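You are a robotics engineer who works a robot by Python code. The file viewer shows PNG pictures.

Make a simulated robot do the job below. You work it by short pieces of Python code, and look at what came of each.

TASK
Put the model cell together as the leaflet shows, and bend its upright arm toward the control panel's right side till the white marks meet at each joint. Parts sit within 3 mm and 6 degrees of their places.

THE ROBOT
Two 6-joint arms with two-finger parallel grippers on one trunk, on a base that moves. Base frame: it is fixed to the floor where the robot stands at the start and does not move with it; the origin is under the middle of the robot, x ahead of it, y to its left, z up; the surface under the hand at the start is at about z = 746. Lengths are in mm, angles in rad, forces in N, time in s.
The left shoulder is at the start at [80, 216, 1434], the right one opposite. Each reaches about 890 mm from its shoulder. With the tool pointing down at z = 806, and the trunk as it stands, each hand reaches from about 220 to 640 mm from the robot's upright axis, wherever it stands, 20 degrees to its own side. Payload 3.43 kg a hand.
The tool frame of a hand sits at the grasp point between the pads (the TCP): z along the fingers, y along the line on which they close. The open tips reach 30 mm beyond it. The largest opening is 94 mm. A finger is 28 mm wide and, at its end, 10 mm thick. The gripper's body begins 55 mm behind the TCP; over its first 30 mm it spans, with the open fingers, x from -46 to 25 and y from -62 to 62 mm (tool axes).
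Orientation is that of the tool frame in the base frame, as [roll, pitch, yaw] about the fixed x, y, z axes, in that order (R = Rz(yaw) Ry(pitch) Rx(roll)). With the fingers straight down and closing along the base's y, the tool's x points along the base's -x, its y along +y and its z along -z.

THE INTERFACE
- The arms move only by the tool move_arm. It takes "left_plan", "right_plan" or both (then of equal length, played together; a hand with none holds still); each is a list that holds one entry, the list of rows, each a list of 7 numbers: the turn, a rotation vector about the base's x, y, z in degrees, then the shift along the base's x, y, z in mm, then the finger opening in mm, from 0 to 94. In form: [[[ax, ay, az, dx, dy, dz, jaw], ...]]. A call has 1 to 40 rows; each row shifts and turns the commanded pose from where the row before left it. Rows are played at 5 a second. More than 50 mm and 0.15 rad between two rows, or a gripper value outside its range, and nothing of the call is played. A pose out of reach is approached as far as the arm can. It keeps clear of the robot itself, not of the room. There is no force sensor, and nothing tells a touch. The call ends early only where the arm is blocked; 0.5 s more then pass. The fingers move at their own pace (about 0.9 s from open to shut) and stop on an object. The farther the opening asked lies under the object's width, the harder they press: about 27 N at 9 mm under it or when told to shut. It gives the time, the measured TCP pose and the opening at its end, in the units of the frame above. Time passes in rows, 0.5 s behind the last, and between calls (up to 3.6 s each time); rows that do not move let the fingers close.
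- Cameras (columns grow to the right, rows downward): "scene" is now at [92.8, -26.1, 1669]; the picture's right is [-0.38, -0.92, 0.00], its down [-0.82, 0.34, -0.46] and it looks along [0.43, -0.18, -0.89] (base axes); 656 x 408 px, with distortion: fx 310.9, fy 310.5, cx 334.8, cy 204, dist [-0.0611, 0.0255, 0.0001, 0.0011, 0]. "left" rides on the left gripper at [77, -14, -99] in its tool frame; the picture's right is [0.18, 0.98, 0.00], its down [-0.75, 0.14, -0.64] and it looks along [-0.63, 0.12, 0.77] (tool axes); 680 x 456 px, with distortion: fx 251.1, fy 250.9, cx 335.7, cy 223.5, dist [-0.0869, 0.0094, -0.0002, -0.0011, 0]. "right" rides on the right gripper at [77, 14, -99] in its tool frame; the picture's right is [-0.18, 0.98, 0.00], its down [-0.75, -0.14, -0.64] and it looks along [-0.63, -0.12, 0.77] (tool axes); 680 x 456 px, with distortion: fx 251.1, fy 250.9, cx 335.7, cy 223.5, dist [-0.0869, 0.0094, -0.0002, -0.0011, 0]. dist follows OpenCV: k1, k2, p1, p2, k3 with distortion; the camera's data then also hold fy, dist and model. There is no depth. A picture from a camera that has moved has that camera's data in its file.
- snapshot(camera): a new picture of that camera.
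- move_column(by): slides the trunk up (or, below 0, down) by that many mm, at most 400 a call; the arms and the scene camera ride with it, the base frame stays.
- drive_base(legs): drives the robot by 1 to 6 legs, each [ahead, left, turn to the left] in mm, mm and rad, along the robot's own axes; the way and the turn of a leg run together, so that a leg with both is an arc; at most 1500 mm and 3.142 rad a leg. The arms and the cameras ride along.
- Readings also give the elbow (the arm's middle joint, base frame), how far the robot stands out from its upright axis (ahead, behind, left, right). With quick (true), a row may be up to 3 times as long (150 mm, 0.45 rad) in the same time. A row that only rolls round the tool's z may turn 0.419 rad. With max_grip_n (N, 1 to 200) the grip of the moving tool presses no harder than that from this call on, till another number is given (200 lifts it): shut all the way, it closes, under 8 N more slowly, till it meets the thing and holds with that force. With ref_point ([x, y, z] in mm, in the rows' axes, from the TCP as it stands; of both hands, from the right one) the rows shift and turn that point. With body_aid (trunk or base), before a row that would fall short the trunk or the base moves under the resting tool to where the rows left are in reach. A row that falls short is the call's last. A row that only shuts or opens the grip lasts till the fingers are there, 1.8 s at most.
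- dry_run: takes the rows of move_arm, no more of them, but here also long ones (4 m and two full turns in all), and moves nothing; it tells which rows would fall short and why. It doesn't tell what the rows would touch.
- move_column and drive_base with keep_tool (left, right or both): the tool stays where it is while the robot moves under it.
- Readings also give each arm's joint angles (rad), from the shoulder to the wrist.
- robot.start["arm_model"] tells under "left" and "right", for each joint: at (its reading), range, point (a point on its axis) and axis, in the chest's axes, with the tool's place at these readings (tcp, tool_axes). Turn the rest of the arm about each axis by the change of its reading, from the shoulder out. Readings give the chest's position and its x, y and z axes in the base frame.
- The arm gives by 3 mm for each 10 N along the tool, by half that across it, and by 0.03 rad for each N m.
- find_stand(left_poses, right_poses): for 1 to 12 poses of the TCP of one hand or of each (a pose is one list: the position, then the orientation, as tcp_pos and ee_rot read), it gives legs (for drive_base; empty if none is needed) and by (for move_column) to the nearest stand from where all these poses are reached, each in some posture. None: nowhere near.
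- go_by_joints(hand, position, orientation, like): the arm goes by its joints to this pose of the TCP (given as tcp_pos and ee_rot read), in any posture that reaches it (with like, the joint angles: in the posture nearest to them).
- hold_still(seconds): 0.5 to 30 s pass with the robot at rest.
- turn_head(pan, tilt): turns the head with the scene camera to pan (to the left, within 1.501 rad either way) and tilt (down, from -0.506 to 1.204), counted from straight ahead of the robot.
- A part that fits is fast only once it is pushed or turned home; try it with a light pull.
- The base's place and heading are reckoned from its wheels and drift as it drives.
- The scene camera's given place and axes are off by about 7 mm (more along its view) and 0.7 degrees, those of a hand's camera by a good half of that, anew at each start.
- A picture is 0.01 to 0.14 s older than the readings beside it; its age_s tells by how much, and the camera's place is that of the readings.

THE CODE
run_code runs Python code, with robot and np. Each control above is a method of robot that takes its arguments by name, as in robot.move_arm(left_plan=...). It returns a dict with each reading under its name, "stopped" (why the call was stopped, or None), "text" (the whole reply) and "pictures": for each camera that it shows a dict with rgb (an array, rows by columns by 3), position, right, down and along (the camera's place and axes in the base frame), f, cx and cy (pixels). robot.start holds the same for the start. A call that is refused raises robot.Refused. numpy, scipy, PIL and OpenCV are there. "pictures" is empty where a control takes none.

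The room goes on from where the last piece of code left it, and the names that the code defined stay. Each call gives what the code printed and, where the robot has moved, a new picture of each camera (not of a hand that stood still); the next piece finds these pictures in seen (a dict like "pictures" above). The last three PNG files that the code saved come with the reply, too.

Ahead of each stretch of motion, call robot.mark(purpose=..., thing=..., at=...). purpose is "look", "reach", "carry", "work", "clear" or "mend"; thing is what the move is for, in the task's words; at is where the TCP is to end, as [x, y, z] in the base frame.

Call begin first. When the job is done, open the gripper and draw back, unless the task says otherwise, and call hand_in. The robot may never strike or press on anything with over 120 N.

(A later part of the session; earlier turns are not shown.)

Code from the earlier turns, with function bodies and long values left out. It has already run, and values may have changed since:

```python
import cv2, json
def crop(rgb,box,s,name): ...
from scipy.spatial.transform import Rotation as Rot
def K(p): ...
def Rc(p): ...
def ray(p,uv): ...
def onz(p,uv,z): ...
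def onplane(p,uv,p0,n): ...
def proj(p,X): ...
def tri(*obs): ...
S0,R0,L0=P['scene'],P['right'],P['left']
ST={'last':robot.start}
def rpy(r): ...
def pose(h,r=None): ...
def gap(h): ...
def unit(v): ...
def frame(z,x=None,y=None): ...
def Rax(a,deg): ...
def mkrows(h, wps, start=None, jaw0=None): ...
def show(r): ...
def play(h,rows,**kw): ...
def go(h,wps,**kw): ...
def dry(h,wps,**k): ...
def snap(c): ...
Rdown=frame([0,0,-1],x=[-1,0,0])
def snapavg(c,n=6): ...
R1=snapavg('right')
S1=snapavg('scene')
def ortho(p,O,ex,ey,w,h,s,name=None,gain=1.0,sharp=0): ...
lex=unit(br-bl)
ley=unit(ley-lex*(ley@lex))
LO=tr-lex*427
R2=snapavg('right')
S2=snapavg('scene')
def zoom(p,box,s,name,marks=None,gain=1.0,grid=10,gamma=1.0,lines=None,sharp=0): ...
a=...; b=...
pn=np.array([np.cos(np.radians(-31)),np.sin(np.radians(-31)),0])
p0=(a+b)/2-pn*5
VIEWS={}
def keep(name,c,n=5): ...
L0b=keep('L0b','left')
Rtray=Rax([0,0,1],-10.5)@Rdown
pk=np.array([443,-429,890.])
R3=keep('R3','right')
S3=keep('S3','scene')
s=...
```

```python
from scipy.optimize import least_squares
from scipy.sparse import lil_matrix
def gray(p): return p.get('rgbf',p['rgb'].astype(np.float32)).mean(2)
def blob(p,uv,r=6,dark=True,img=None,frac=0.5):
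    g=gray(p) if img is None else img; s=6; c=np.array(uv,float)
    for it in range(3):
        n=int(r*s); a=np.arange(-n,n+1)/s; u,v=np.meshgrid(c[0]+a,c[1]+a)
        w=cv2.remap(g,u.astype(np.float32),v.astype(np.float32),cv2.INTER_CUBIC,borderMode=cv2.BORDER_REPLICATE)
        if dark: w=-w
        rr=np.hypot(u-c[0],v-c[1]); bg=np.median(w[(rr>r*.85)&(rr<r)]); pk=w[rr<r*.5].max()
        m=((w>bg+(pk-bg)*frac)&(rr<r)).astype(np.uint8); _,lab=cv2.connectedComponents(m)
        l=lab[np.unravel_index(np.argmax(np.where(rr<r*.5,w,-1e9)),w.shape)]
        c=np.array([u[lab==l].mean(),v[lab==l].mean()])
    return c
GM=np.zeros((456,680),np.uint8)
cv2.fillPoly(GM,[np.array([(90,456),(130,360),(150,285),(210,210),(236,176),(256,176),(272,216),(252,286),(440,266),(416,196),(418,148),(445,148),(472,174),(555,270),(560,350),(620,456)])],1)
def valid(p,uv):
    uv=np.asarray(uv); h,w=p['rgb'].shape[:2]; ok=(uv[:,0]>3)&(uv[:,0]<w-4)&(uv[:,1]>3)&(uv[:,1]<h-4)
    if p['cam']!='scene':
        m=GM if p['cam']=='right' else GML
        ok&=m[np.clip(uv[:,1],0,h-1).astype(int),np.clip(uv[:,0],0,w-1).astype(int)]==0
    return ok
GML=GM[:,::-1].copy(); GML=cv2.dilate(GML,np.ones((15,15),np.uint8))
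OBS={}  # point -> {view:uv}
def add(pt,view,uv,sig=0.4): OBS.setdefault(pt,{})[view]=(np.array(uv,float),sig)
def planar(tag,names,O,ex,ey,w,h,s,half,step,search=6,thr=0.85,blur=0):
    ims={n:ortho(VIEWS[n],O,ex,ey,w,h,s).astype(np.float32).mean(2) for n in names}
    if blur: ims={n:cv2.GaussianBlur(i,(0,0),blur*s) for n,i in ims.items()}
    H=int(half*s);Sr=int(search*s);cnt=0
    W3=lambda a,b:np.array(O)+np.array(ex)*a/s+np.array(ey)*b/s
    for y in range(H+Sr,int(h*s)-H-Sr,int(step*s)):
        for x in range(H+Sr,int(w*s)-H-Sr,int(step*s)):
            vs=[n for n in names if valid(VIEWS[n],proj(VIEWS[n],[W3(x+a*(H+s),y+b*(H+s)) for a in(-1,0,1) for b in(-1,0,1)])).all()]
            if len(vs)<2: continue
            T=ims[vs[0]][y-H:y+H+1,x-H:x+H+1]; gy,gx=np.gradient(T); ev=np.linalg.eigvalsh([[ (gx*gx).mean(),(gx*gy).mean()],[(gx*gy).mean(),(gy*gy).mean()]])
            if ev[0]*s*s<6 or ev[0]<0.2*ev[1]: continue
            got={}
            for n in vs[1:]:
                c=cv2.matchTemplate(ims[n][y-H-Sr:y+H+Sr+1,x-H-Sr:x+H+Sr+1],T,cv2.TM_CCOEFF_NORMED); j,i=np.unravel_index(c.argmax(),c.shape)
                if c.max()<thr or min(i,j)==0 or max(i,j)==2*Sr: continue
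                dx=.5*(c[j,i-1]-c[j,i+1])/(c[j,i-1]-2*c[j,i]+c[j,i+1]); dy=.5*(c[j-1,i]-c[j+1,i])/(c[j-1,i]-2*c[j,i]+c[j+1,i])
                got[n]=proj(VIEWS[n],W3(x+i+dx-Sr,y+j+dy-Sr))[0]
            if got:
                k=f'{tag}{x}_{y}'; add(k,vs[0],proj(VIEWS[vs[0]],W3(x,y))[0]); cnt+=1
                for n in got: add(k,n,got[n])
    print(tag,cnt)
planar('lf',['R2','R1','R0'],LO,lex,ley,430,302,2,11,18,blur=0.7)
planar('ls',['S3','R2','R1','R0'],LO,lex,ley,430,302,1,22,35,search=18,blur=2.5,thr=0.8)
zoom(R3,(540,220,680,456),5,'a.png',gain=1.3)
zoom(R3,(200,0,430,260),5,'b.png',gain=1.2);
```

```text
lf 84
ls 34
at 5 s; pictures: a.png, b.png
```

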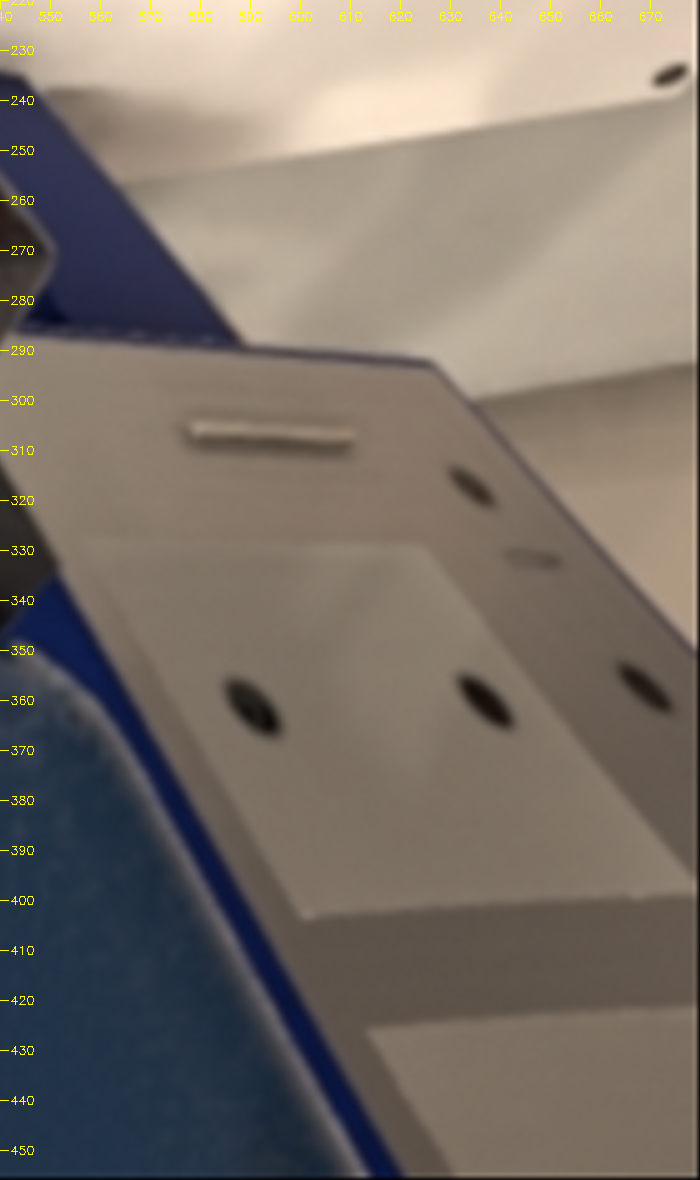

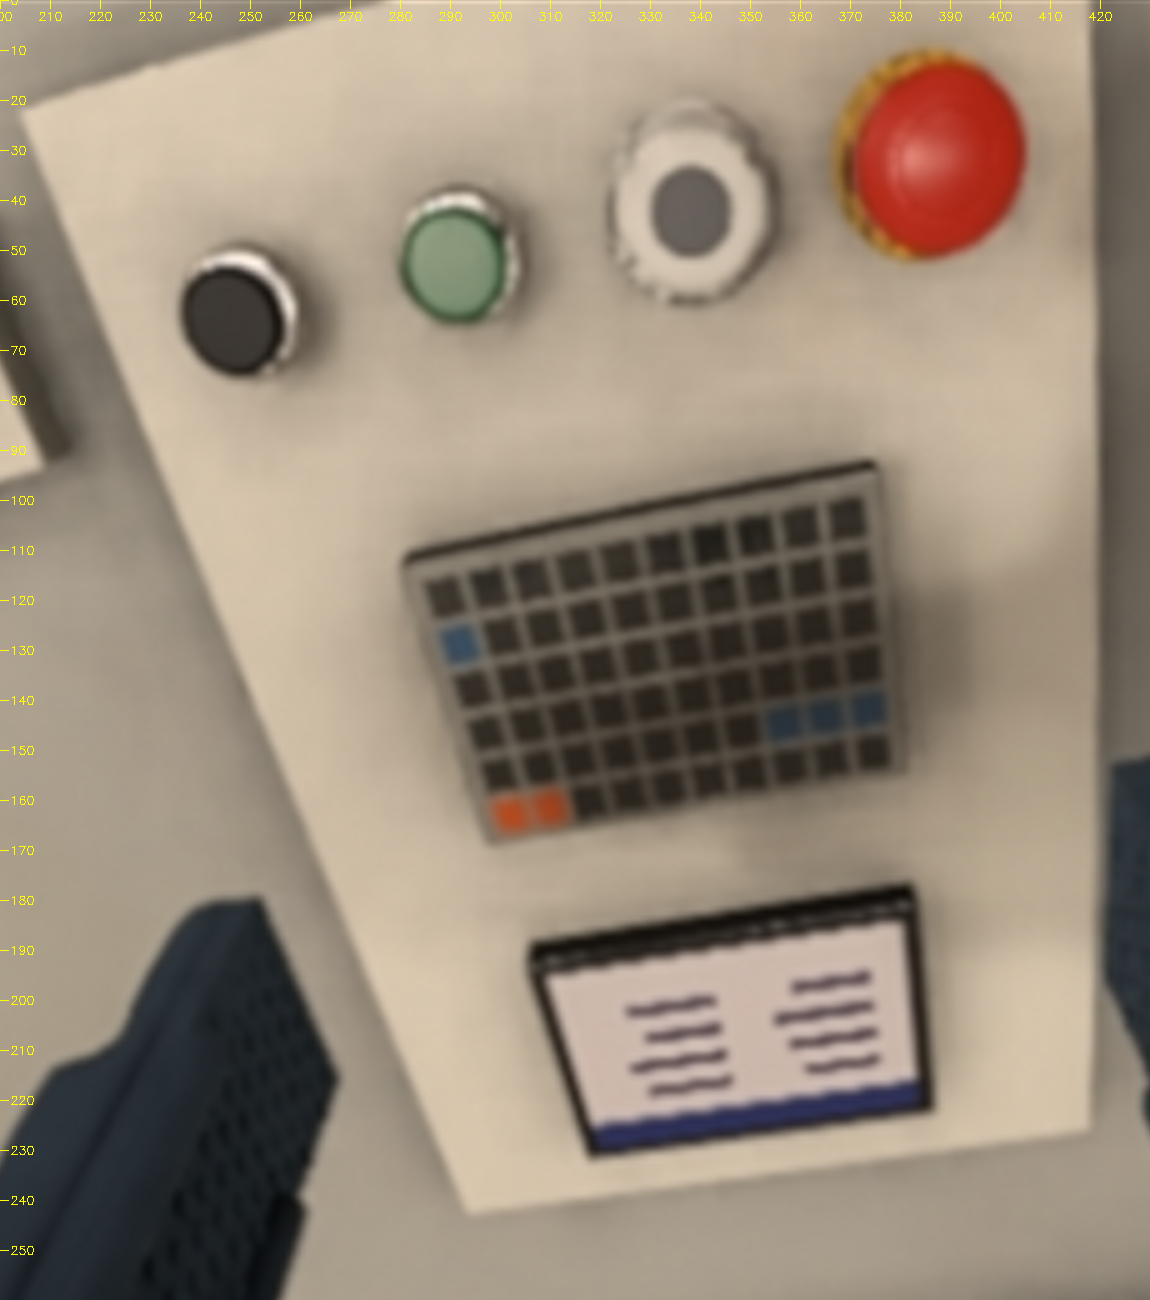

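```python
def addb(pt,view,uv,r=6,dark=True,sig=0.3):
    c=blob(VIEWS[view],uv,r,dark); add(pt,view,c,sig)
    if np.linalg.norm(c-uv)>1.5: print('moved',pt,view,uv,c)
for nm,u in dict(h1=(311,122.8),h2=(312.2,134.8),h3=(313.2,145),h4=(314,153.2),s1=(330,129.9),s2=(344,131.4),k1=(327.8,146.2),k2=(346,148.2),pFL=(258.8,175.5),pNL=(269,258.4),pNR=(371.2,237.7)).items(): addb(nm,'S3',u,3.5)
addb('k2','R3',(590.5,361.5),11);addb('k1','R3',(637,360.3),11);addb('h4','R3',(634.2,317.3),9);addb('h3','R3',(668.8,357.5),9);addb('pFL','R3',(674,235),5)
addb('h1','R0',(593.7,353),8);addb('h2','R0',(561.2,305),8);addb('pFL','R0',(570.3,211.6),4.5);addb('pFR','R0',(399.6,211),4)
addb('pFL','L0b',(278.3,222),4);addb('pNL','L0b',(337.3,22.7),7)
add('peg','S3',(311,108.6),.5);add('peg','R0',(605,405.5),.7)
# keypad keys
for v,cs in(('R0',[(265,38),(328.8,36.3),(329.4,78.4),(270.5,79)]),('R3',[(289.3,119.3),(369.4,103.4),(374.6,150.2),(302,163)])):
    p=VIEWS[v]; c=[onz(p,u,775) for u in cs]
    for i in(0,3,6,9):
        for j in(0,2,5):
            a,b=i/9,j/5; X=c[0]*(1-a)*(1-b)+c[1]*a*(1-b)+c[2]*a*b+c[3]*(1-a)*b; u=proj(p,X)[0]
            if (i,j)==(0,5): add(f'key{i}{j}',v,u,.4); continue
            g=gray(p); w=4.0 if v=='R3' else 3.3
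            # dark square centre
            a_=np.arange(-w,w+.01,.25); best=None
            gb=cv2.GaussianBlur(g,(0,0),1.6); U,V=np.meshgrid(u[0]+np.arange(-1.5,1.51,.05),u[1]+np.arange(-1.5,1.51,.05))
            gg=cv2.resize(gb,None,fx=1,fy=1); W=cv2.remap(gg,U.astype(np.float32),V.astype(np.float32),cv2.INTER_CUBIC); k=np.unravel_index(W.argmin(),W.shape)
            add(f'key{i}{j}',v,(U[k],V[k]),.45)
add('key05','S3',(417,197.2),1.0) if 0 else None
for nm,a,b in(('d1',(292.8,121),(334.3,201.3)),('d2',(319.5,120.6),(366.2,196.4)),('d3',(294.5,137.6),(338.1,217.3)),('d4',(320.2,137.5),(368.4,212.9))):
    add(nm,'R0',a,.3);add(nm,'R3',b,.3)
add('tFL','R0',(361,161),.5);add('tFL','R3',(418,225.8),.5);add('tFL','S2',(374.9,176.8),.5)
add('tFR','R0',(253.6,161.4),.5);add('tFR','R3',(293.5,243),.5);add('tFR','S2',(417.6,168.5),.5)
add('tNR','R3',(204,22.3),.5);add('tNR','S2',(442.3,229),.6)
add('green','R3',(290.8,53),.5);add('green','S2',(421.2,222),.5);add('black','R3',(246.3,64.2),.5);add('black','S2',(431.9,220),.5);add('white','R3',(338.1,42.4),.5);add('white','S2',(411.2,223.6),.4)
FING={'right':[((14,-47,30),(252,179.5)),((-14,-47,30),(267.5,216)),((14,47,30),(422.5,152.7)),((-14,47,30),(420.8,195))]}
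MG={}
for h,p in(('right',R0),('left',L0)):
    am=robot.start['arm_model'][h]; tp=np.array(am['tcp'])+[0,0.1,1433.8]; tR=Rot.from_matrix(np.array(am['tool_axes']).T).as_matrix()
    MG[h]=(tR.T@Rc(p),tR.T@(p['position']-tp)); print(h,MG[h][1])
def toolpose(p):
    M,t=MG[p['cam']]; R=Rc(p)@M.T; return p['position']-R@t,R
for X,u in FING['right']:
    tp,tR=toolpose(R3); print(u,proj(R3,tp+tR@np.array(X))[0])
CAL={c:np.zeros(6) for c in('right','left','scene')}; PT={}; EPS={}
def corr(p,d=None):
    d=CAL[p['cam']] if d is None else d; R=Rc(p); q=dict(p); R2=R@Rot.from_rotvec(d[3:]/1000).as_matrix()
    q['position']=np.array(p['position'])+R@d[:3]; q['right'],q['down'],q['along']=R2.T; return q
def pj(p,c):
    x=c[...,0]/c[...,2]; y=c[...,1]/c[...,2]; k1,k2,p1,p2,k3=p['dist']; r2=x*x+y*y; f=1+k1*r2+k2*r2*r2
    return np.stack([(x*f+2*p1*x*y+p2*(r2+2*x*x))*p['f']+p['cx'],(y*f+p1*(r2+2*y*y)+2*p2*x*y)*p['fy']+p['cy']],-1)
CONS=[] # (ptA,ptB,axis,sigma): equal coordinate
def BA(pose_sig=(0.4,1.0),fsig=1.5,verbose=True):
    pts=[k for k in OBS if len(OBS[k])>=2]; vs=sorted({v for k in pts for v in OBS[k]}); cams=['right','left','scene']
    for k in pts:
        if k not in PT: PT[k]=tri(*[(corr(VIEWS[v]),OBS[k][v][0]) for v in OBS[k]])[0]
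    x0=np.concatenate([*[CAL[c] for c in cams],*[EPS.get(v,np.zeros(6)) for v in vs],*[PT[k] for k in pts]]); o=18+6*len(vs); idx={k:i for i,k in enumerate(pts)}
    D={v:([idx[k] for k in pts if v in OBS[k]],np.array([OBS[k][v][0] for k in pts if v in OBS[k]]),np.array([OBS[k][v][1] for k in pts if v in OBS[k]])) for v in vs}
    RC={v:Rc(VIEWS[v]) for v in vs}; cons=[c for c in CONS if c[0] in idx and c[1] in idx]
    def res(x,split=False):
        X=x[o:].reshape(-1,3); out=[]; sp={}
        for i,v in enumerate(vs):
            p=VIEWS[v]; ci=cams.index(p['cam']); d=x[6*ci:6*ci+6]+x[18+6*i:24+6*i]; I,U,S=D[v]
            c=((X[I]-p['position'])@RC[v]-d[:3])@Rot.from_rotvec(d[3:]/1000).as_matrix(); e=pj(p,c)-U; sp[v]=e
            e=e/S[:,None]; n=np.linalg.norm(e,axis=1,keepdims=True)+1e-9; out.append((e*np.sqrt(np.log1p((n/2)**2))*2/n).ravel())
            out.append(x[18+6*i:24+6*i]/np.repeat(pose_sig,3))
        for ci,c in enumerate(cams):
            d=x[6*ci:6*ci+6]; out.append(d/np.repeat([7,12] if c=='scene' else [3,6],3))
            if c in FING:
                M,t=MG[c]; F=np.array([f[0] for f in FING[c]],float); cc=((F-t)@M-d[:3])@Rot.from_rotvec(d[3:]/1000).as_matrix()
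                e=pj(R0,cc)-np.array([f[1] for f in FING[c]]); sp['F'+c]=e; out.append(e.ravel()/fsig)
        out.append(np.array([(X[idx[a],ax]-X[idx[b],ax])/s for a,b,ax,s in cons]))
        return sp if split else np.concatenate(out)
    r0=res(x0); Sp=lil_matrix((len(r0),len(x0)),dtype=int); row=0
    for i,v in enumerate(vs):
        ci=cams.index(VIEWS[v]['cam'])
        for j in D[v][0]:
            Sp[row:row+2,6*ci:6*ci+6]=1; Sp[row:row+2,18+6*i:24+6*i]=1; Sp[row:row+2,o+3*j:o+3*j+3]=1; row+=2
        Sp[row:row+6,18+6*i:24+6*i]=1; row+=6
    for ci,c in enumerate(cams):
        n=6+(2*len(FING[c]) if c in FING else 0); Sp[row:row+n,6*ci:6*ci+6]=1; row+=n
    for a,b,ax,s in cons: Sp[row,o+3*idx[a]+ax]=1; Sp[row,o+3*idx[b]+ax]=1; row+=1
    from scipy.optimize._numdiff import approx_derivative,group_columns
    Sp=Sp.tocsc(); grp=group_columns(Sp); x=x0.copy(); lam=1e-6; c0=(r0**2).sum()
    for it in range(40):
        J=approx_derivative(res,x,method='2-point',abs_step=1e-4,sparsity=(Sp,grp)); r=res(x); H=(J.T@J).toarray(); g=J.T@r
        while True:
            dx=-np.linalg.solve(H+lam*np.diag(np.diag(H)),g); c1=(res(x+dx)**2).sum()
            if c1<=c0 or lam>1e3: break
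            lam*=10
        x+=dx; lam=max(lam/10,1e-9); done=c0-c1<1e-3; c0=c1
        if done: break
    sd=np.sqrt(np.diag(np.linalg.inv(H)))
    for ci,c in enumerate(cams): CAL[c]=x[6*ci:6*ci+6].copy(); print(c,CAL[c],'sd',sd[6*ci:6*ci+6])
    for i,v in enumerate(vs): EPS[v]=x[18+6*i:24+6*i].copy()
    global PSD; PSD={}
    for k in pts: PT[k]=x[o+3*idx[k]:o+3*idx[k]+3].copy(); PSD[k]=sd[o+3*idx[k]:o+3*idx[k]+3]
    sp=res(x,True)
    if verbose:
        for v in vs:
            n=np.linalg.norm(sp[v],axis=1); print(v,len(n),'med %.2f'%np.median(n),'eps',EPS[v],'bad',[(pts[D[v][0][j]],round(n[j],1)) for j in np.where(n>1.5)[0]][:6])
        for c in FING: print('fing',c,sp['F'+c].ravel())
def V(n): return corr(VIEWS[n],CAL[VIEWS[n]['cam']]+EPS.get(n,np.zeros(6)))
def pp(*ks):
    for k in ks: print(k,PT[k],'sd',PSD[k])
keys=[k for k in OBS if k.startswith('key')]
CONS+=[(keys[0],k,2,.05) for k in keys[1:]]+[('d1',k,2,.05) for k in('d2','d3','d4')]+[('pFL',k,2,.05) for k in('pNL','pNR','pFR')]+[('tFL',k,2,.1) for k in('tFR','tNR')]+[('h1',k,a,.05) for k in('h2','h3','h4') for a in(0,1)]+[('k1','k2',2,.05),('s1','s2',2,.05)]
BA()
pp('key00','key95','d1','tFL','pFL','pNL','h1','h2','h3','h4','k1','k2','peg','green','black','white')
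```

```text
right [ 76.52  16.06 -98.77]
left [ 75.58 -14.1  -98.52]
(252, 179.5) [249.85 178.25]
(267.5, 216) [266.63 215.1 ]
(422.5, 152.7) [412.72 150.06]
(420.8, 195) [412.73 192.6 ]
right [ -3.06  -1.38   3.26  -0.08   1.62 -11.65] sd [0.51 0.6  0.7  2.65 1.7  1.75]
left [ 0.73 -0.05 -2.06  0.16 -2.43  3.51] sd [2.16 2.18 1.99 4.69 4.65 4.76]
scene [  0.71 -10.4   -3.68  -0.83  -4.53  -7.33] sd [3.88 3.53 3.14 3.61 3.61 2.39]
L0b 2 med 0.06 eps [ 0.01 -0.   -0.04  0.   -0.07  0.1 ] bad []
R0 50 med 0.11 eps [ 0.03  0.26  0.14 -0.48  0.31 -0.14] bad []
R1 101 med 0.03 eps [ 0.13 -0.26 -0.53  0.9  -0.28  0.4 ] bad []
R2 87 med 0.03 eps [-0.18  0.15  0.27 -0.19  0.15 -0.32] bad [('lf106_394', np.float64(10.8))]
R3 27 med 0.12 eps [-0.01 -0.01 -0.03 -0.34 -0.13 -0.22] bad []
S2 6 med 0.22 eps [-0.    0.03 -0.   -0.24 -0.02  0.06] bad []
S3 43 med 0.07 eps [ 0.01 -0.07 -0.01  0.23 -0.01 -0.11] bad []
fing right [ 1.22 -0.92  2.11  0.28 -1.85 -0.76 -1.51  0.23]
key00 [ 419.81 -467.39  761.39] sd [0.94 0.93 2.29]
key95 [ 473.57 -405.14  761.39] sd [1.19 0.7  2.29]
d1 [ 514.77 -461.65  762.24] sd [1.21 0.81 1.92]
tFL [ 592.16 -380.56  751.62] sd [1.82 0.76 2.27]
pFL [752.84  -3.3  750.71] sd [2.07 1.86 2.02]
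pNL [447.15  49.29 750.71] sd [1.53 1.98 2.02]
h1 [ 678.98 -193.32 1016.92] sd [1.46 1.08 0.86]
h2 [ 678.98 -193.31  965.99] sd [1.46 1.08 1.02]
h3 [ 678.98 -193.32  918.  ] sd [1.46 1.08 1.08]
h4 [ 678.98 -193.32  876.94] sd [1.46 1.08 1.22]
k1 [ 656.56 -232.59  920.13] sd [1.56 1.03 0.98]
k2 [ 628.92 -281.07  920.13] sd [1.5  0.86 0.98]
peg [ 693.41 -201.16 1055.83] sd [2.05 1.47 0.93]
green [ 374.   -443.32  760.06] sd [0.88 1.33 5.7 ]
black [ 367.63 -480.12  758.68] sd [0.88 2.35 6.39]
white [ 380.08 -406.78  766.97] sd [0.87 0.75 4.02]
at 5 s; pictures: none, as the robot has not moved
```

```python
def tpose(h):
    p=snap(h); p['cam']=h; return toolpose(p)
def cur(h): return tpose(h)
def go(h,wps,rel=None,**kw):
    st=rel or cur(h); r=play(h,mkrows(h,wps,start=st),**kw); p,R=cur(h)
    tp=[w[0] for w in wps if w[0] is not None]; tR=[w[1] for w in wps if w[1] is not None]
    print(h,'at',p,'err',(p-tp[-1]) if tp else '', 'rot err deg',np.degrees(Rot.from_matrix(R@tR[-1].T).as_rotvec()) if tR else '','gap',gap(h),'q',r[h+'_joint angles'],'t',r['time_s']); return r
kc=(PT['key00']+PT['key95'])/2; ku=unit(PT['key00']+PT['key05']-PT['key90']-PT['key95']); print(kc,np.degrees(np.arctan2(ku[1],ku[0]))+90)
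print(cur('right')[0])
r=go('right',[([kc[0],kc[1],818],Rtray,94)])
R4=keep('R4','right')
zoom(R4,(180,0,500,300),4,'a.png',gain=1.3,marks=proj(corr(R4),[PT[k] for k in keys+['d1','d2','d3','d4','green','black','white']]));
```

```text
[ 446.69 -436.26  761.39] -9.763572452311806
[ 442.08 -429.55  890.5 ]
right at [ 446.76 -435.28  816.14] err [ 0.07  0.98 -1.86] rot err deg [0.51 0.1  0.45] gap 94.3 q [0.543, 0.225, 0.0, 1.25, 0.005, -1.482, -0.367] t 6.1
at 6 s; pictures: scene, right, a.png
```

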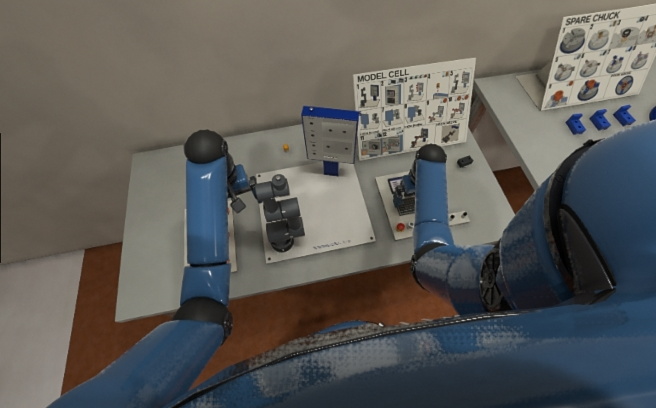

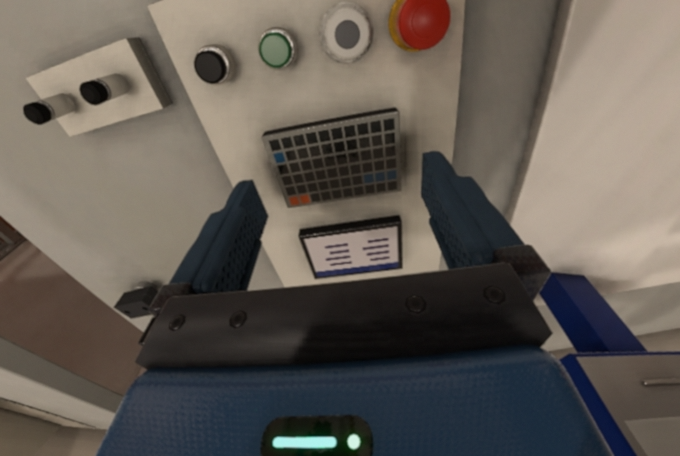

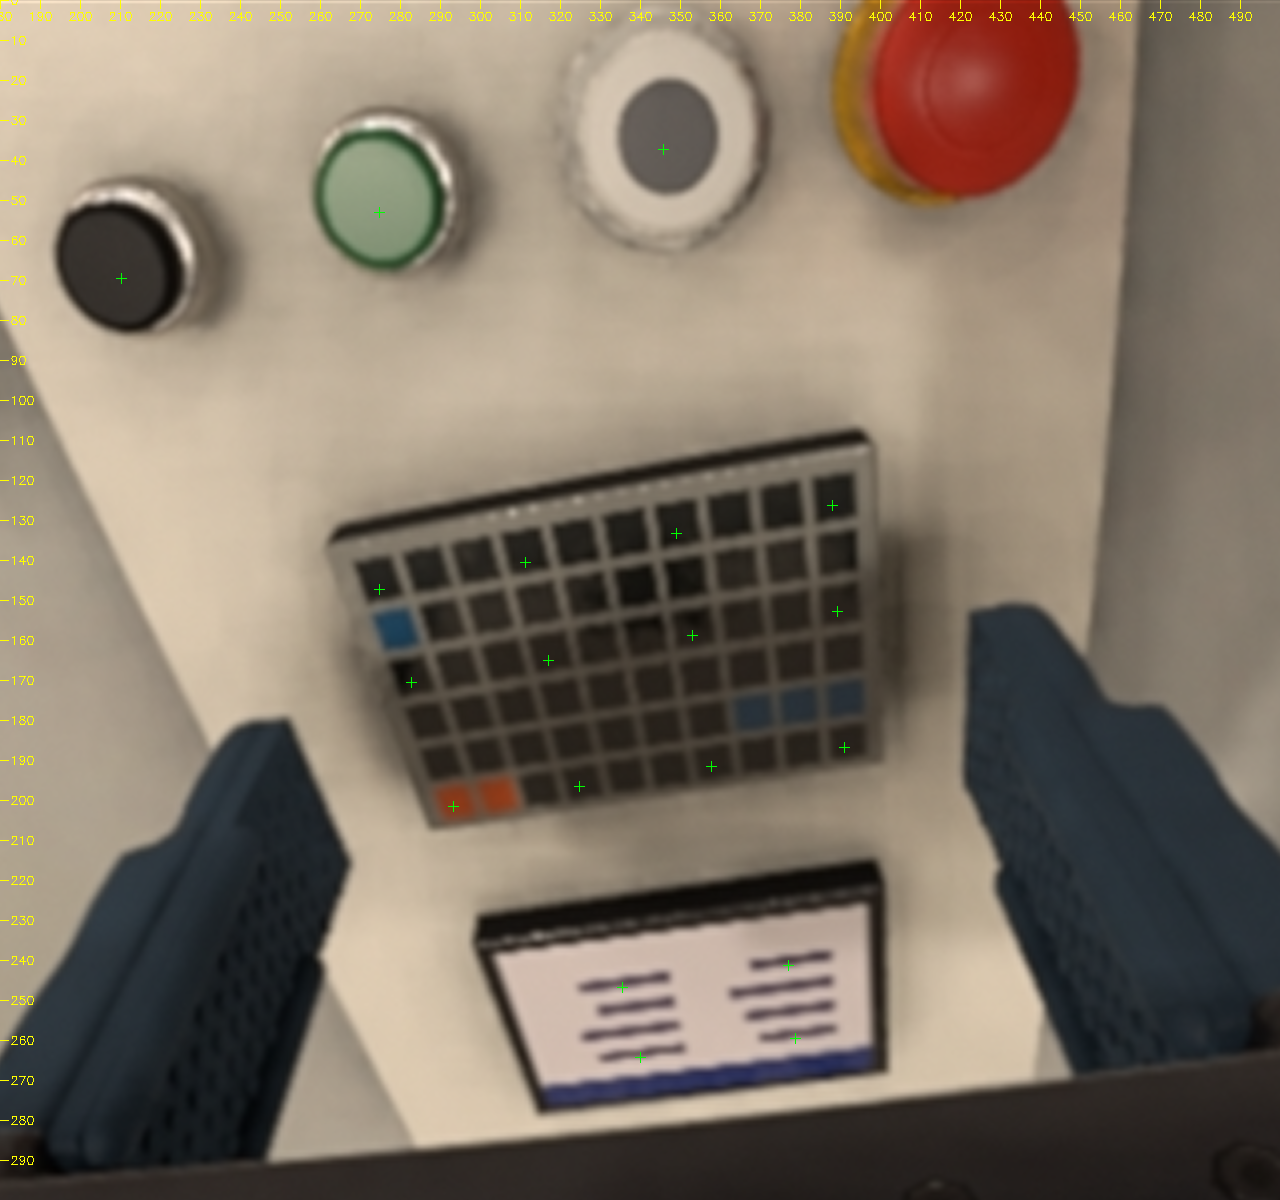

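```python
import inspect
def match(tag,ref,new,pts,normal,half=5,search=4,s=4,sig=.3,blur=.5,thr=.8):
    # transfer known points from view ref to view new by matching rectified patches
    n=unit(normal); ex=unit(np.cross(n,[0.3,0.5,0.8] if abs(n[2])>.9 else [0,0,1])); ey=np.cross(n,ex)
    for k in pts:
        X=onplane(V(ref),OBS[k][ref][0],PT[k],n); L=half+search
        a=ortho(V(ref),X-(ex+ey)*half,ex,ey,2*half+1/s+1e-6,2*half+1/s+1e-6,s).astype(np.float32).mean(2); b=ortho(V(new),X-(ex+ey)*L,ex,ey,2*L+1/s+1e-6,2*L+1/s+1e-6,s).astype(np.float32).mean(2)
        a=cv2.GaussianBlur(a,(0,0),blur*s);b=cv2.GaussianBlur(b,(0,0),blur*s)
        c=cv2.matchTemplate(b,a,cv2.TM_CCOEFF_NORMED); j,i=np.unravel_index(c.argmax(),c.shape)
        if c.max()<thr or min(i,j)==0 or max(i,j)==c.shape[0]-1: print('no',k,c.max()); continue
        dx=.5*(c[j,i-1]-c[j,i+1])/(c[j,i-1]-2*c[j,i]+c[j,i+1]); dy=.5*(c[j-1,i]-c[j+1,i])/(c[j-1,i]-2*c[j,i]+c[j+1,i])
        add(k,new,proj(V(new),X+ex*((i+dx)/s-search)+ey*((j+dy)/s-search))[0],sig)
match('', 'R3','R0',keys,[0,0,1],half=6,search=2,thr=.6)
match('', 'R3','R4',keys,[0,0,1],half=6,search=3.5,thr=.6)
match('', 'R3','R4',['d1','d2','d3','d4'],[0,0,1],half=12,search=3.5)
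match('', 'R3','R0',['d1','d2','d3','d4'],[0,0,1],half=12,search=2)
add('white','R4',blob(R4,(347,33.6),20),.4);add('white','R3',blob(R3,(338.1,42.4),12),.4)
add('green','R4',(274.7,49.5),.5);add('black','R4',(209.6,66.7),.5)
BA(fsig=3)
pp('key00','key95','d1','tFL','pFL','pNL','h1','h2','h3','h4','k1','k2','peg','green','black','white')
zoom(R4,(0,0,260,160),5,'a.png',gain=1.3)
zoom(R4,(100,270,200,340),10,'b.png',gain=2);
```

```text
right [ -2.84  -0.57   2.32   1.84   1.05 -10.57] sd [0.85 0.77 0.73 2.3  1.71 1.57]
left [ 0.71  0.08 -2.35 -0.06 -2.94  3.87] sd [2.16 2.18 2.   4.7  4.65 4.77]
scene [  0.74 -11.81  -3.78  -2.12  -4.46  -6.26] sd [3.9  3.5  2.98 3.54 3.6  2.32]
L0b 2 med 0.07 eps [ 0.01  0.   -0.04 -0.   -0.08  0.11] bad []
R0 50 med 0.10 eps [ 0.16  0.07  0.16 -0.24  0.47 -0.06] bad []
R1 101 med 0.03 eps [ 0.09 -0.17 -0.38  0.64 -0.36  0.33] bad []
R2 87 med 0.03 eps [-0.16  0.17  0.21 -0.21  0.17 -0.31] bad [('lf106_394', np.float64(10.7))]
R3 27 med 0.08 eps [ 0.07 -0.33 -0.32  0.24 -0.15 -0.  ] bad []
R4 19 med 0.08 eps [-0.16  0.37  0.3  -0.48 -0.08 -0.22] bad []
S2 6 med 0.26 eps [ 0.    0.03 -0.   -0.21  0.01  0.04] bad []
S3 43 med 0.08 eps [ 0.   -0.07 -0.01  0.2  -0.04 -0.08] bad []
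fing right [ 1.54 -1.45  2.32 -0.39 -2.8  -1.37 -2.26 -0.55]
key00 [ 418.63 -466.28  763.28] sd [0.95 1.   1.45]
key95 [ 472.47 -404.52  763.28] sd [1.1  0.89 1.45]
d1 [ 514.15 -461.13  762.72] sd [1.12 0.97 1.3 ]
tFL [ 591.32 -380.16  752.54] sd [1.76 1.01 2.06]
pFL [752.2   -3.48 751.84] sd [2.03 1.87 1.86]
pNL [447.16  49.22 751.84] sd [1.6  1.95 1.86]
h1 [ 678.45 -193.49 1017.79] sd [1.46 1.26 0.85]
h2 [ 678.45 -193.49  966.95] sd [1.46 1.26 1.  ]
h3 [ 678.46 -193.5   918.92] sd [1.46 1.26 1.01]
h4 [ 678.45 -193.49  877.92] sd [1.46 1.26 1.13]
k1 [ 656.01 -232.69  921.05] sd [1.56 1.22 0.92]
k2 [ 628.33 -281.07  921.06] sd [1.51 1.09 0.92]
peg [ 692.95 -201.45 1056.61] sd [2.05 1.61 0.92]
green [ 372.96 -442.19  763.38] sd [0.91 1.36 4.92]
black [ 366.71 -478.66  762.11] sd [0.92 1.75 3.65]
white [ 379.29 -405.92  769.4 ] sd [0.91 0.89 3.24]
at 6 s; pictures: a.png, b.png
```

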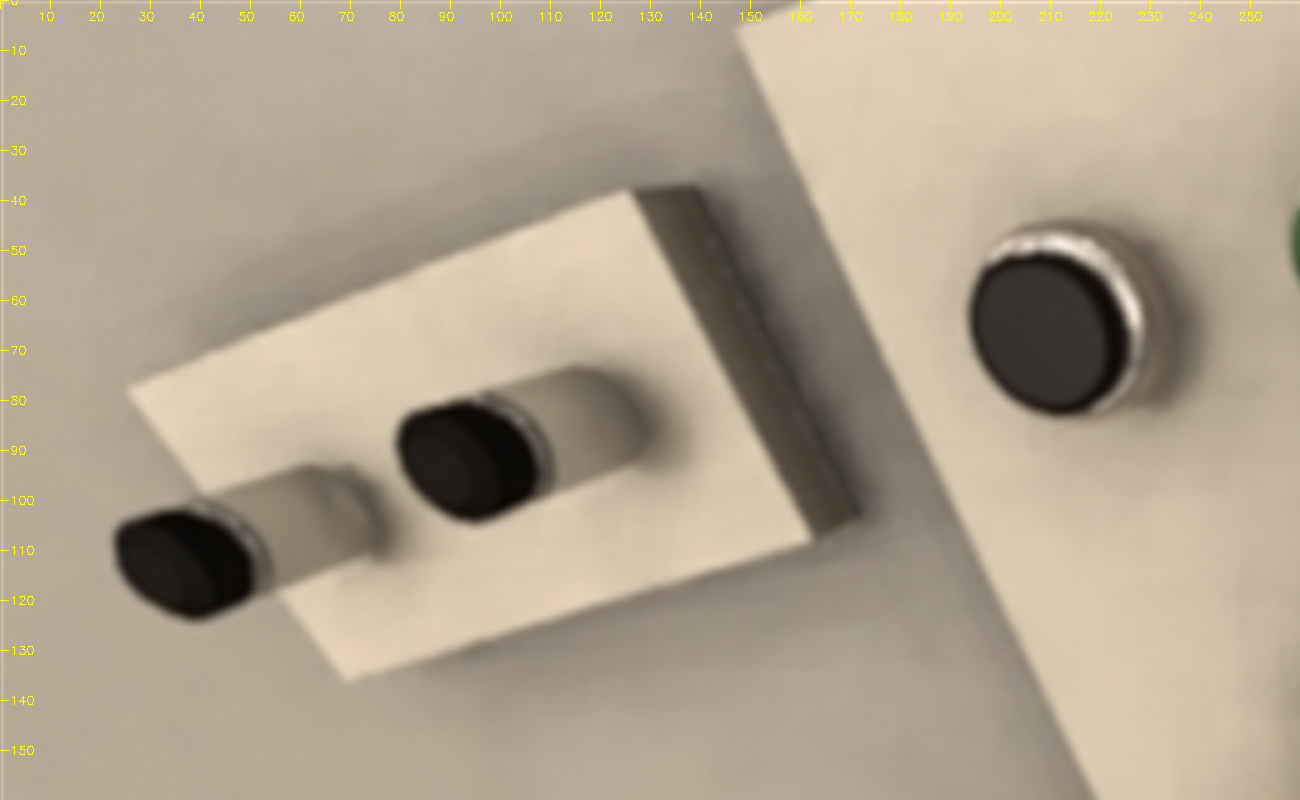

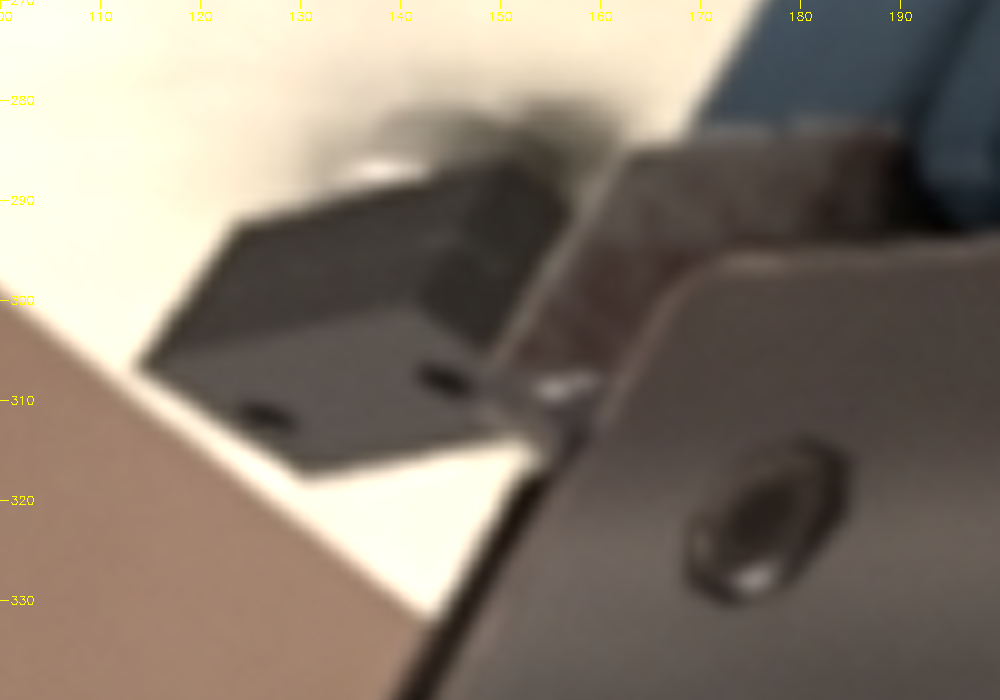

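```python
AM=robot.start['arm_model']
def fk(h,q,chest=(0,0.1,1433.8),cR=np.eye(3),full=False):
    am=AM[h]; R=np.eye(3); t=np.zeros(3); pts=[]
    for i in range(7):
        a=np.array(am['axis'][i],float); P0=np.array(am['point'][i],float); pts.append(R@P0+t)
        if np.linalg.norm(a)<.5: continue
        Ri=Rot.from_rotvec(unit(a)*(q[i]-am['at'][i])).as_matrix(); t=R@(P0-Ri@P0)+t; R=R@Ri
    p=cR@(R@np.array(am['tcp'])+t)+chest; Rt=cR@R@Rot.from_matrix(np.array(am['tool_axes']).T).as_matrix()
    return (p,Rt,[cR@x+chest for x in pts]) if full else (p,Rt)
Q={'R0':[0.414, 0.332, 0.0, 1.679, 0.0, -2.011, -0.414],'R1':[0.703, 0.377, 0.0, 1.337, 0.475, -0.967, -0.77],'R2':[0.651, 0.646, 0.0, 0.569, 0.653, -0.56, -1.045],'R3':R3['st']['right_joint angles'],'R4':R4['st']['right_joint angles']}
RD={'R0':[497.7,-400.4,999.3],'R1':[604.6,-560.2,985.8],'R2':[649,-567.2,879],'R3':R3['tp'],'R4':R4['tp']}
for n in Q:
    p,R=fk('right',Q[n]); pc,Rcc=toolpose(VIEWS[n]); print(n,'fk',p,'cam-fk',pc-p,np.degrees(Rot.from_matrix(Rcc@R.T).as_rotvec()),'read-fk',RD[n]-p)
print(R4['st'])
zoom(R3,(100,30,230,125),9,'a.png',gain=1.3)
zoom(R0,(110,0,230,40),9,'b.png',gain=1.3,grid=10)
zoom(S3,(435,145,485,235),12,'c.png',gain=1.3);
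```

```text
R0 fk [ 497.34 -398.99 1000.39] cam-fk [ 0.06 -0.11 -0.09] [-0.02 -0.04  0.  ] read-fk [ 0.36 -1.41 -1.09]
R1 fk [ 605.71 -560.03  987.54] cam-fk [-1.2  -1.99 -0.78] [-0.05  0.06 -0.03] read-fk [-1.11 -0.17 -1.74]
R2 fk [ 648.97 -565.9   880.1 ] cam-fk [-1.58 -1.41 -1.5 ] [-0.09  0.03  0.02] read-fk [ 0.03 -1.3  -1.1 ]
R3 fk [ 441.83 -428.85  890.85] cam-fk [ 0.25 -0.7  -0.35] [-0.07 -0.05 -0.02] read-fk [-0.43 -1.05 -0.25]
R4 fk [ 446.74 -435.8   816.85] cam-fk [ 0.02  0.52 -0.71] [ 0.07 -0.08  0.06] read-fk [ 1.96 -0.6  -0.05]
{'stopped': None, 'time_s': 6.1, 'left_tcp_pos': [528.6, 60.8, 1000.2], 'left_ee_rot': [3.141, 0.0, 3.14], 'left_finger_gap': 94.0, 'left_joint angles': [-0.332, 0.379, 0.0, 1.607, 0.0, -1.986, 0.332], 'left_elbow': [239.5, 161.7, 1112.5], 'right_tcp_pos': [448.7, -436.4, 816.8], 'right_ee_rot': [3.135, -0.004, 2.966], 'right_finger_gap': 94.3, 'right_joint angles': [0.543, 0.225, 0.0, 1.25, 0.005, -1.482, -0.367], 'right_elbow': [179.5, -273.9, 1090.6], "right joints allow a turn about the tool's z of": [3.316, -2.618], 'trunk travel left (down, up)': [-765.0, 75.0], 'robot x, y, heading': [0.4, -0.1, 0.001], 'stands out': [578.0, 332.0, 305.0, 500.0], 'chest position': [-0.3, 0.3, 1433.8], 'chest axes': [[1.0, 0.0, 0.0], [0.0, 1.0, -0.0001], [0.0, 0.0001, 1.0]], 'head pan, tilt': [-0.394, 1.091]}
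at 6 s; pictures: a.png, b.png, c.png
```

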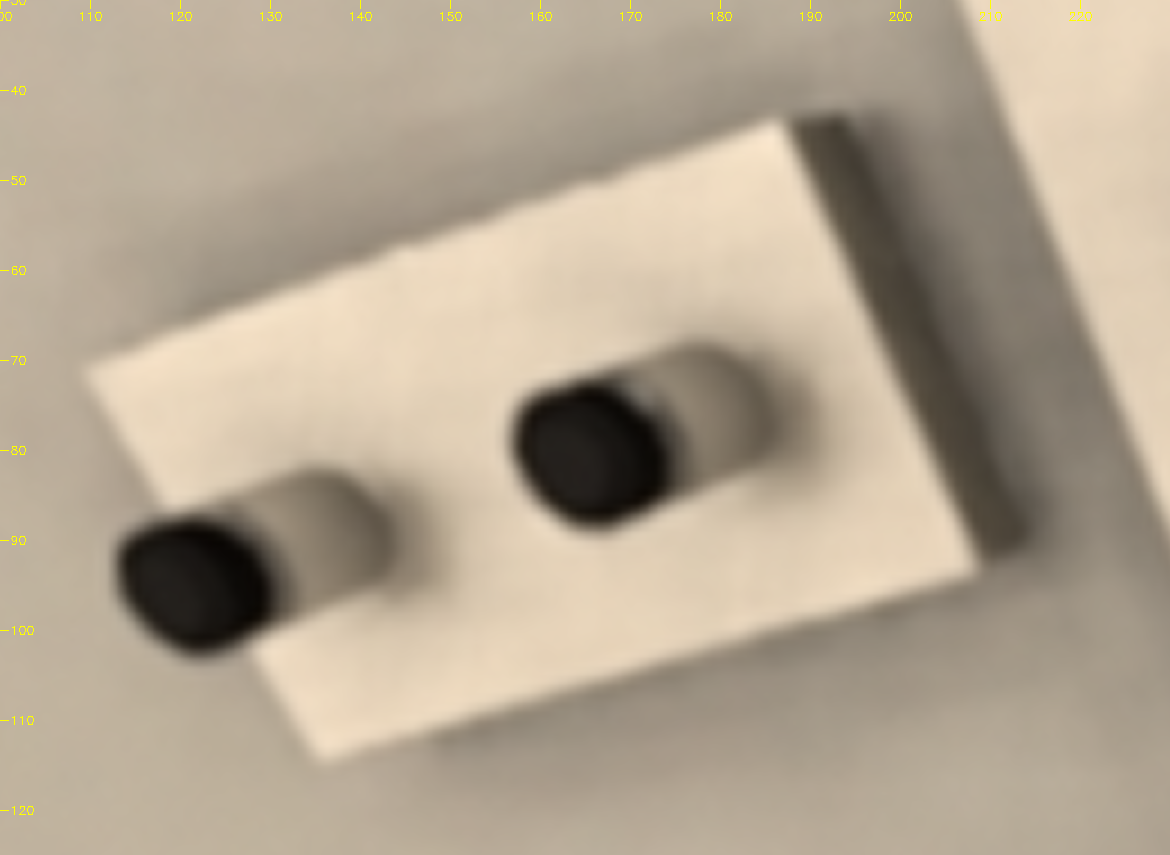

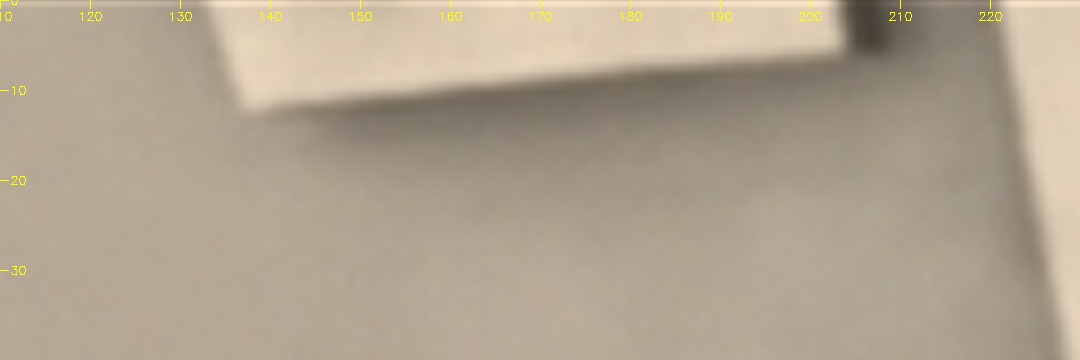

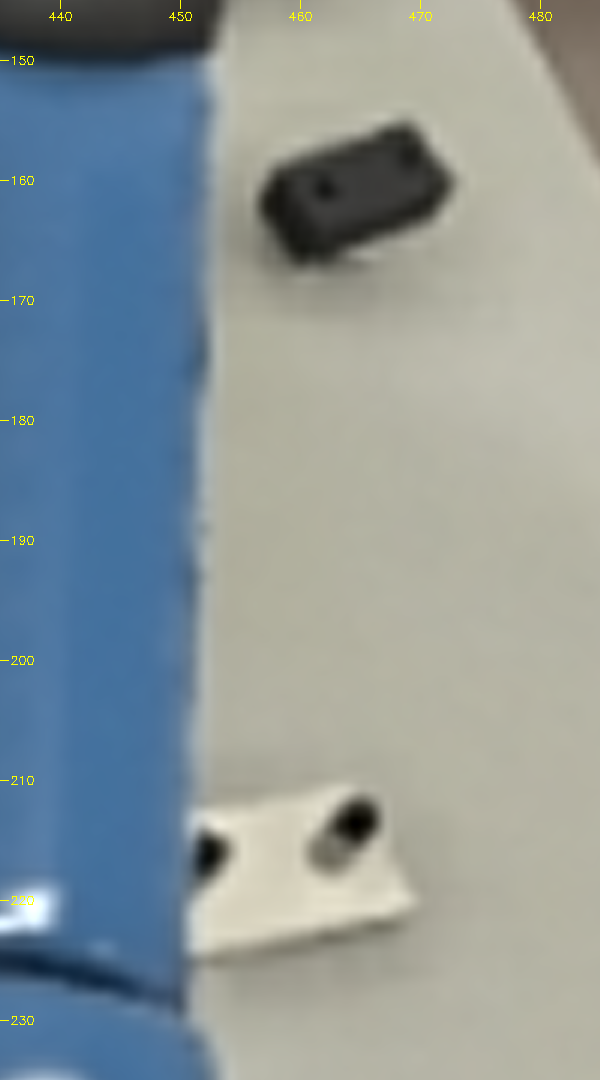

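```python
for k,d in dict(cNL={'R3':(187.2,43),'R4':(126,37.7)},cNLb={'R3':(194.3,42),'R4':(139,36.6)},cFL={'R3':(209,93.8),'R4':(162.5,108.3),'R0':(204.2,6.2)},cFLb={'R3':(214.7,90.6),'R4':(172.8,103.2),'R0':(209,5.8)},
   cNR={'R3':(109,70.8),'R4':(25.2,77.8),'S3':(469.8,220.6)},cFR={'R3':(135.7,115),'R4':(69.5,136.5),'R0':(136.8,12.6)},tNR={'R4':(147.3,6)}).items():
    for v,u in d.items(): add(k,v,u,.45)
CONS+=[('cNL',k,2,.1) for k in('cFL','cNR','cFR')]+[('cNL','cNLb',a,.1) for a in(0,1)]+[('cFL','cFLb',a,.1) for a in(0,1)]+[('cNLb','cFLb',2,.1)]
add('bh1','R4',(144.5,308),.4);add('bh2','R4',(126.5,311.7),.4);add('bh1','S3',(462,160.6),.5);add('bh2','S3',(469,158),.5)
add('bh1','R0',blob(R0,(145.3,163.7),3),.4);add('bh2','R0',blob(R0,(129.3,166.7),2.5),.5); CONS.append(('bh1','bh2',2,.1))
BA(pose_sig=(.6,1.2),fsig=3)
pp('key00','key95','d1','tFL','pFL','cNL','cNLb','bh1','bh2','h1','k1','k2','green','black','white')
zoom(R4,(250,95,420,290),6,'a.png',gain=1.6);
```

```text
right [ -2.73  -0.99   2.66   0.3    0.38 -10.77] sd [0.87 0.79 0.89 2.5  1.87 1.85]
left [ 0.92  0.22 -1.99 -0.31 -2.62  4.08] sd [2.19 2.22 2.01 4.75 4.71 4.76]
scene [  0.52 -10.42  -4.07  -0.77  -4.52  -6.02] sd [3.82 3.43 3.07 3.46 3.56 2.43]
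L0b 2 med 0.07 eps [ 0.04  0.01 -0.08 -0.01 -0.1   0.16] bad []
R0 55 med 0.10 eps [ 0.11  0.09  0.28 -0.24  0.82 -0.14] bad []
R1 101 med 0.03 eps [ 0.13 -0.2  -0.56  0.58 -0.31  0.2 ] bad []
R2 87 med 0.03 eps [-0.21  0.2   0.25 -0.14  0.31 -0.35] bad [('lf106_394', np.float64(10.6))]
R3 33 med 0.10 eps [ 0.1  -0.38 -0.36 -0.07 -0.2  -0.02] bad []
R4 28 med 0.11 eps [-0.14  0.46  0.36 -0.22 -0.56 -0.08] bad []
S2 6 med 0.28 eps [ 0.01  0.03 -0.01 -0.17  0.04  0.01] bad []
S3 46 med 0.08 eps [-0.01 -0.1  -0.02  0.16 -0.09 -0.07] bad []
fing right [ 1.32 -1.23  2.18 -0.15 -2.56 -1.18 -2.06 -0.3 ]
key00 [ 419.01 -466.66  762.1 ] sd [1.04 1.04 1.55]
key95 [ 473.1  -404.66  762.1 ] sd [1.16 0.94 1.55]
d1 [ 514.72 -461.43  761.93] sd [1.23 1.01 1.51]
tFL [ 592.29 -380.29  751.41] sd [1.78 1.04 1.98]
pFL [753.12  -3.15 751.02] sd [2.16 1.95 2.  ]
cNL [ 334.26 -518.81  751.4 ] sd [1.05 1.25 1.74]
cNLb [ 334.27 -518.82  739.08] sd [1.06 1.26 1.84]
bh1 [ 527.37 -694.95  769.38] sd [1.4  1.98 1.75]
bh2 [ 526.88 -725.18  769.38] sd [1.44 2.17 1.75]
h1 [ 678.89 -193.27 1017.33] sd [1.56 1.3  0.96]
k1 [ 656.35 -232.5   920.67] sd [1.66 1.26 1.06]
k2 [ 628.67 -280.9   920.67] sd [1.6  1.12 1.06]
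green [ 373.13 -442.29  762.84] sd [1.01 1.41 4.99]
black [ 366.86 -478.74  761.67] sd [1.02 1.78 3.7 ]
white [ 379.48 -406.    768.84] sd [1.01 0.96 3.33]
at 6 s; pictures: a.png
```

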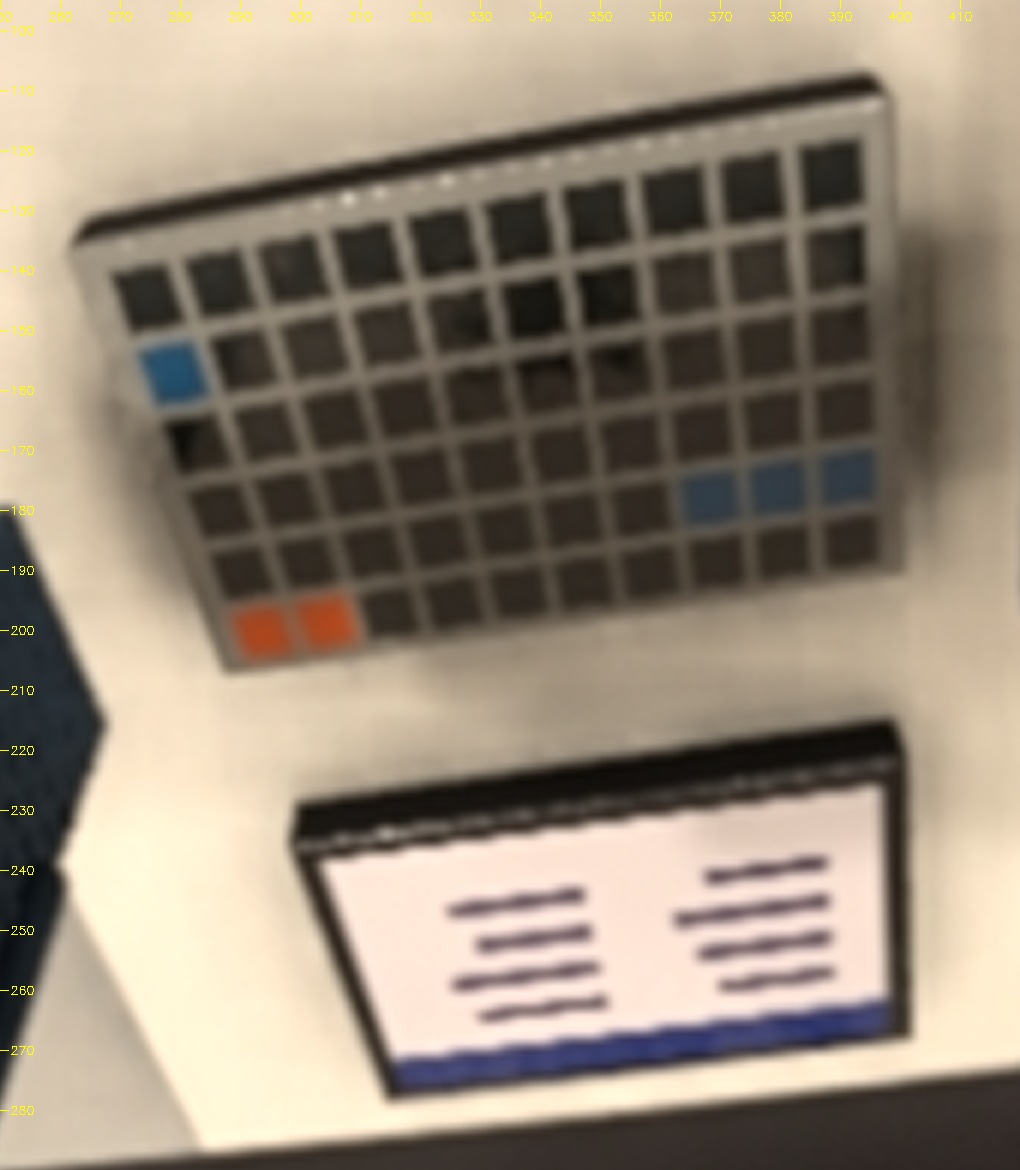

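```python
zk=PT['key00'][2]
kk=[onz(V('R4'),u,zk) for u in[(261.5,136.6),(398.3,111.8),(400.8,190.3),(287.3,207.3)]]
f=lambda k:[round(float(np.linalg.norm(k[i]-k[(i+1)%4])),1) for i in range(4)]
az=lambda v:float(np.degrees(np.arctan2(v[1],v[0])))
print('keypad',np.mean(kk,0),f(kk),az(kk[1]-kk[0]+kk[2]-kk[3])-90,'keys centre',(PT['key00']+PT['key95'])/2)
print('bottom',[onz(V('R4'),u,751.5) for u in[(265,131.5),(395,106.7)]],kk[:2])
ss=[onz(V('R4'),u,PT['d1'][2]) for u in[(298,236.3),(400.7,221),(401.7,268),(314.3,279)]]
print('screen',np.mean(ss,0),f(ss),az(ss[1]-ss[0]+ss[2]-ss[3])-90)
print('plate az',az(PT['pFL']-PT['pNL']),'panel',az(PT['k1']-PT['k2'])-90,np.linalg.norm(PT['k1']-PT['k2']))
zoom(S3,(245,165,315,260),12,'a.png',gain=1.8)
zoom(L0b,(0,0,360,340),4,'b.png',gain=1.8,grid=20);
```

```text
keypad [ 445.26 -435.82  762.1 ] [83.0, 54.4, 83.2, 54.5] -10.062246660671079 keys centre [ 446.05 -435.66  762.1 ]
bottom [array([ 411.58, -472.42,  751.5 ]), array([ 425.62, -390.04,  751.5 ])] [array([ 411.17, -471.94,  762.1 ]), array([ 425.72, -390.18,  762.1 ])]
screen [ 528.7  -450.84  761.93] [82.9, 57.0, 83.1, 56.7] -9.277037273722797
plate az -9.802961414613224 panel -29.763024672735064 55.75308917201321
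at 6 s; pictures: a.png, b.png
```

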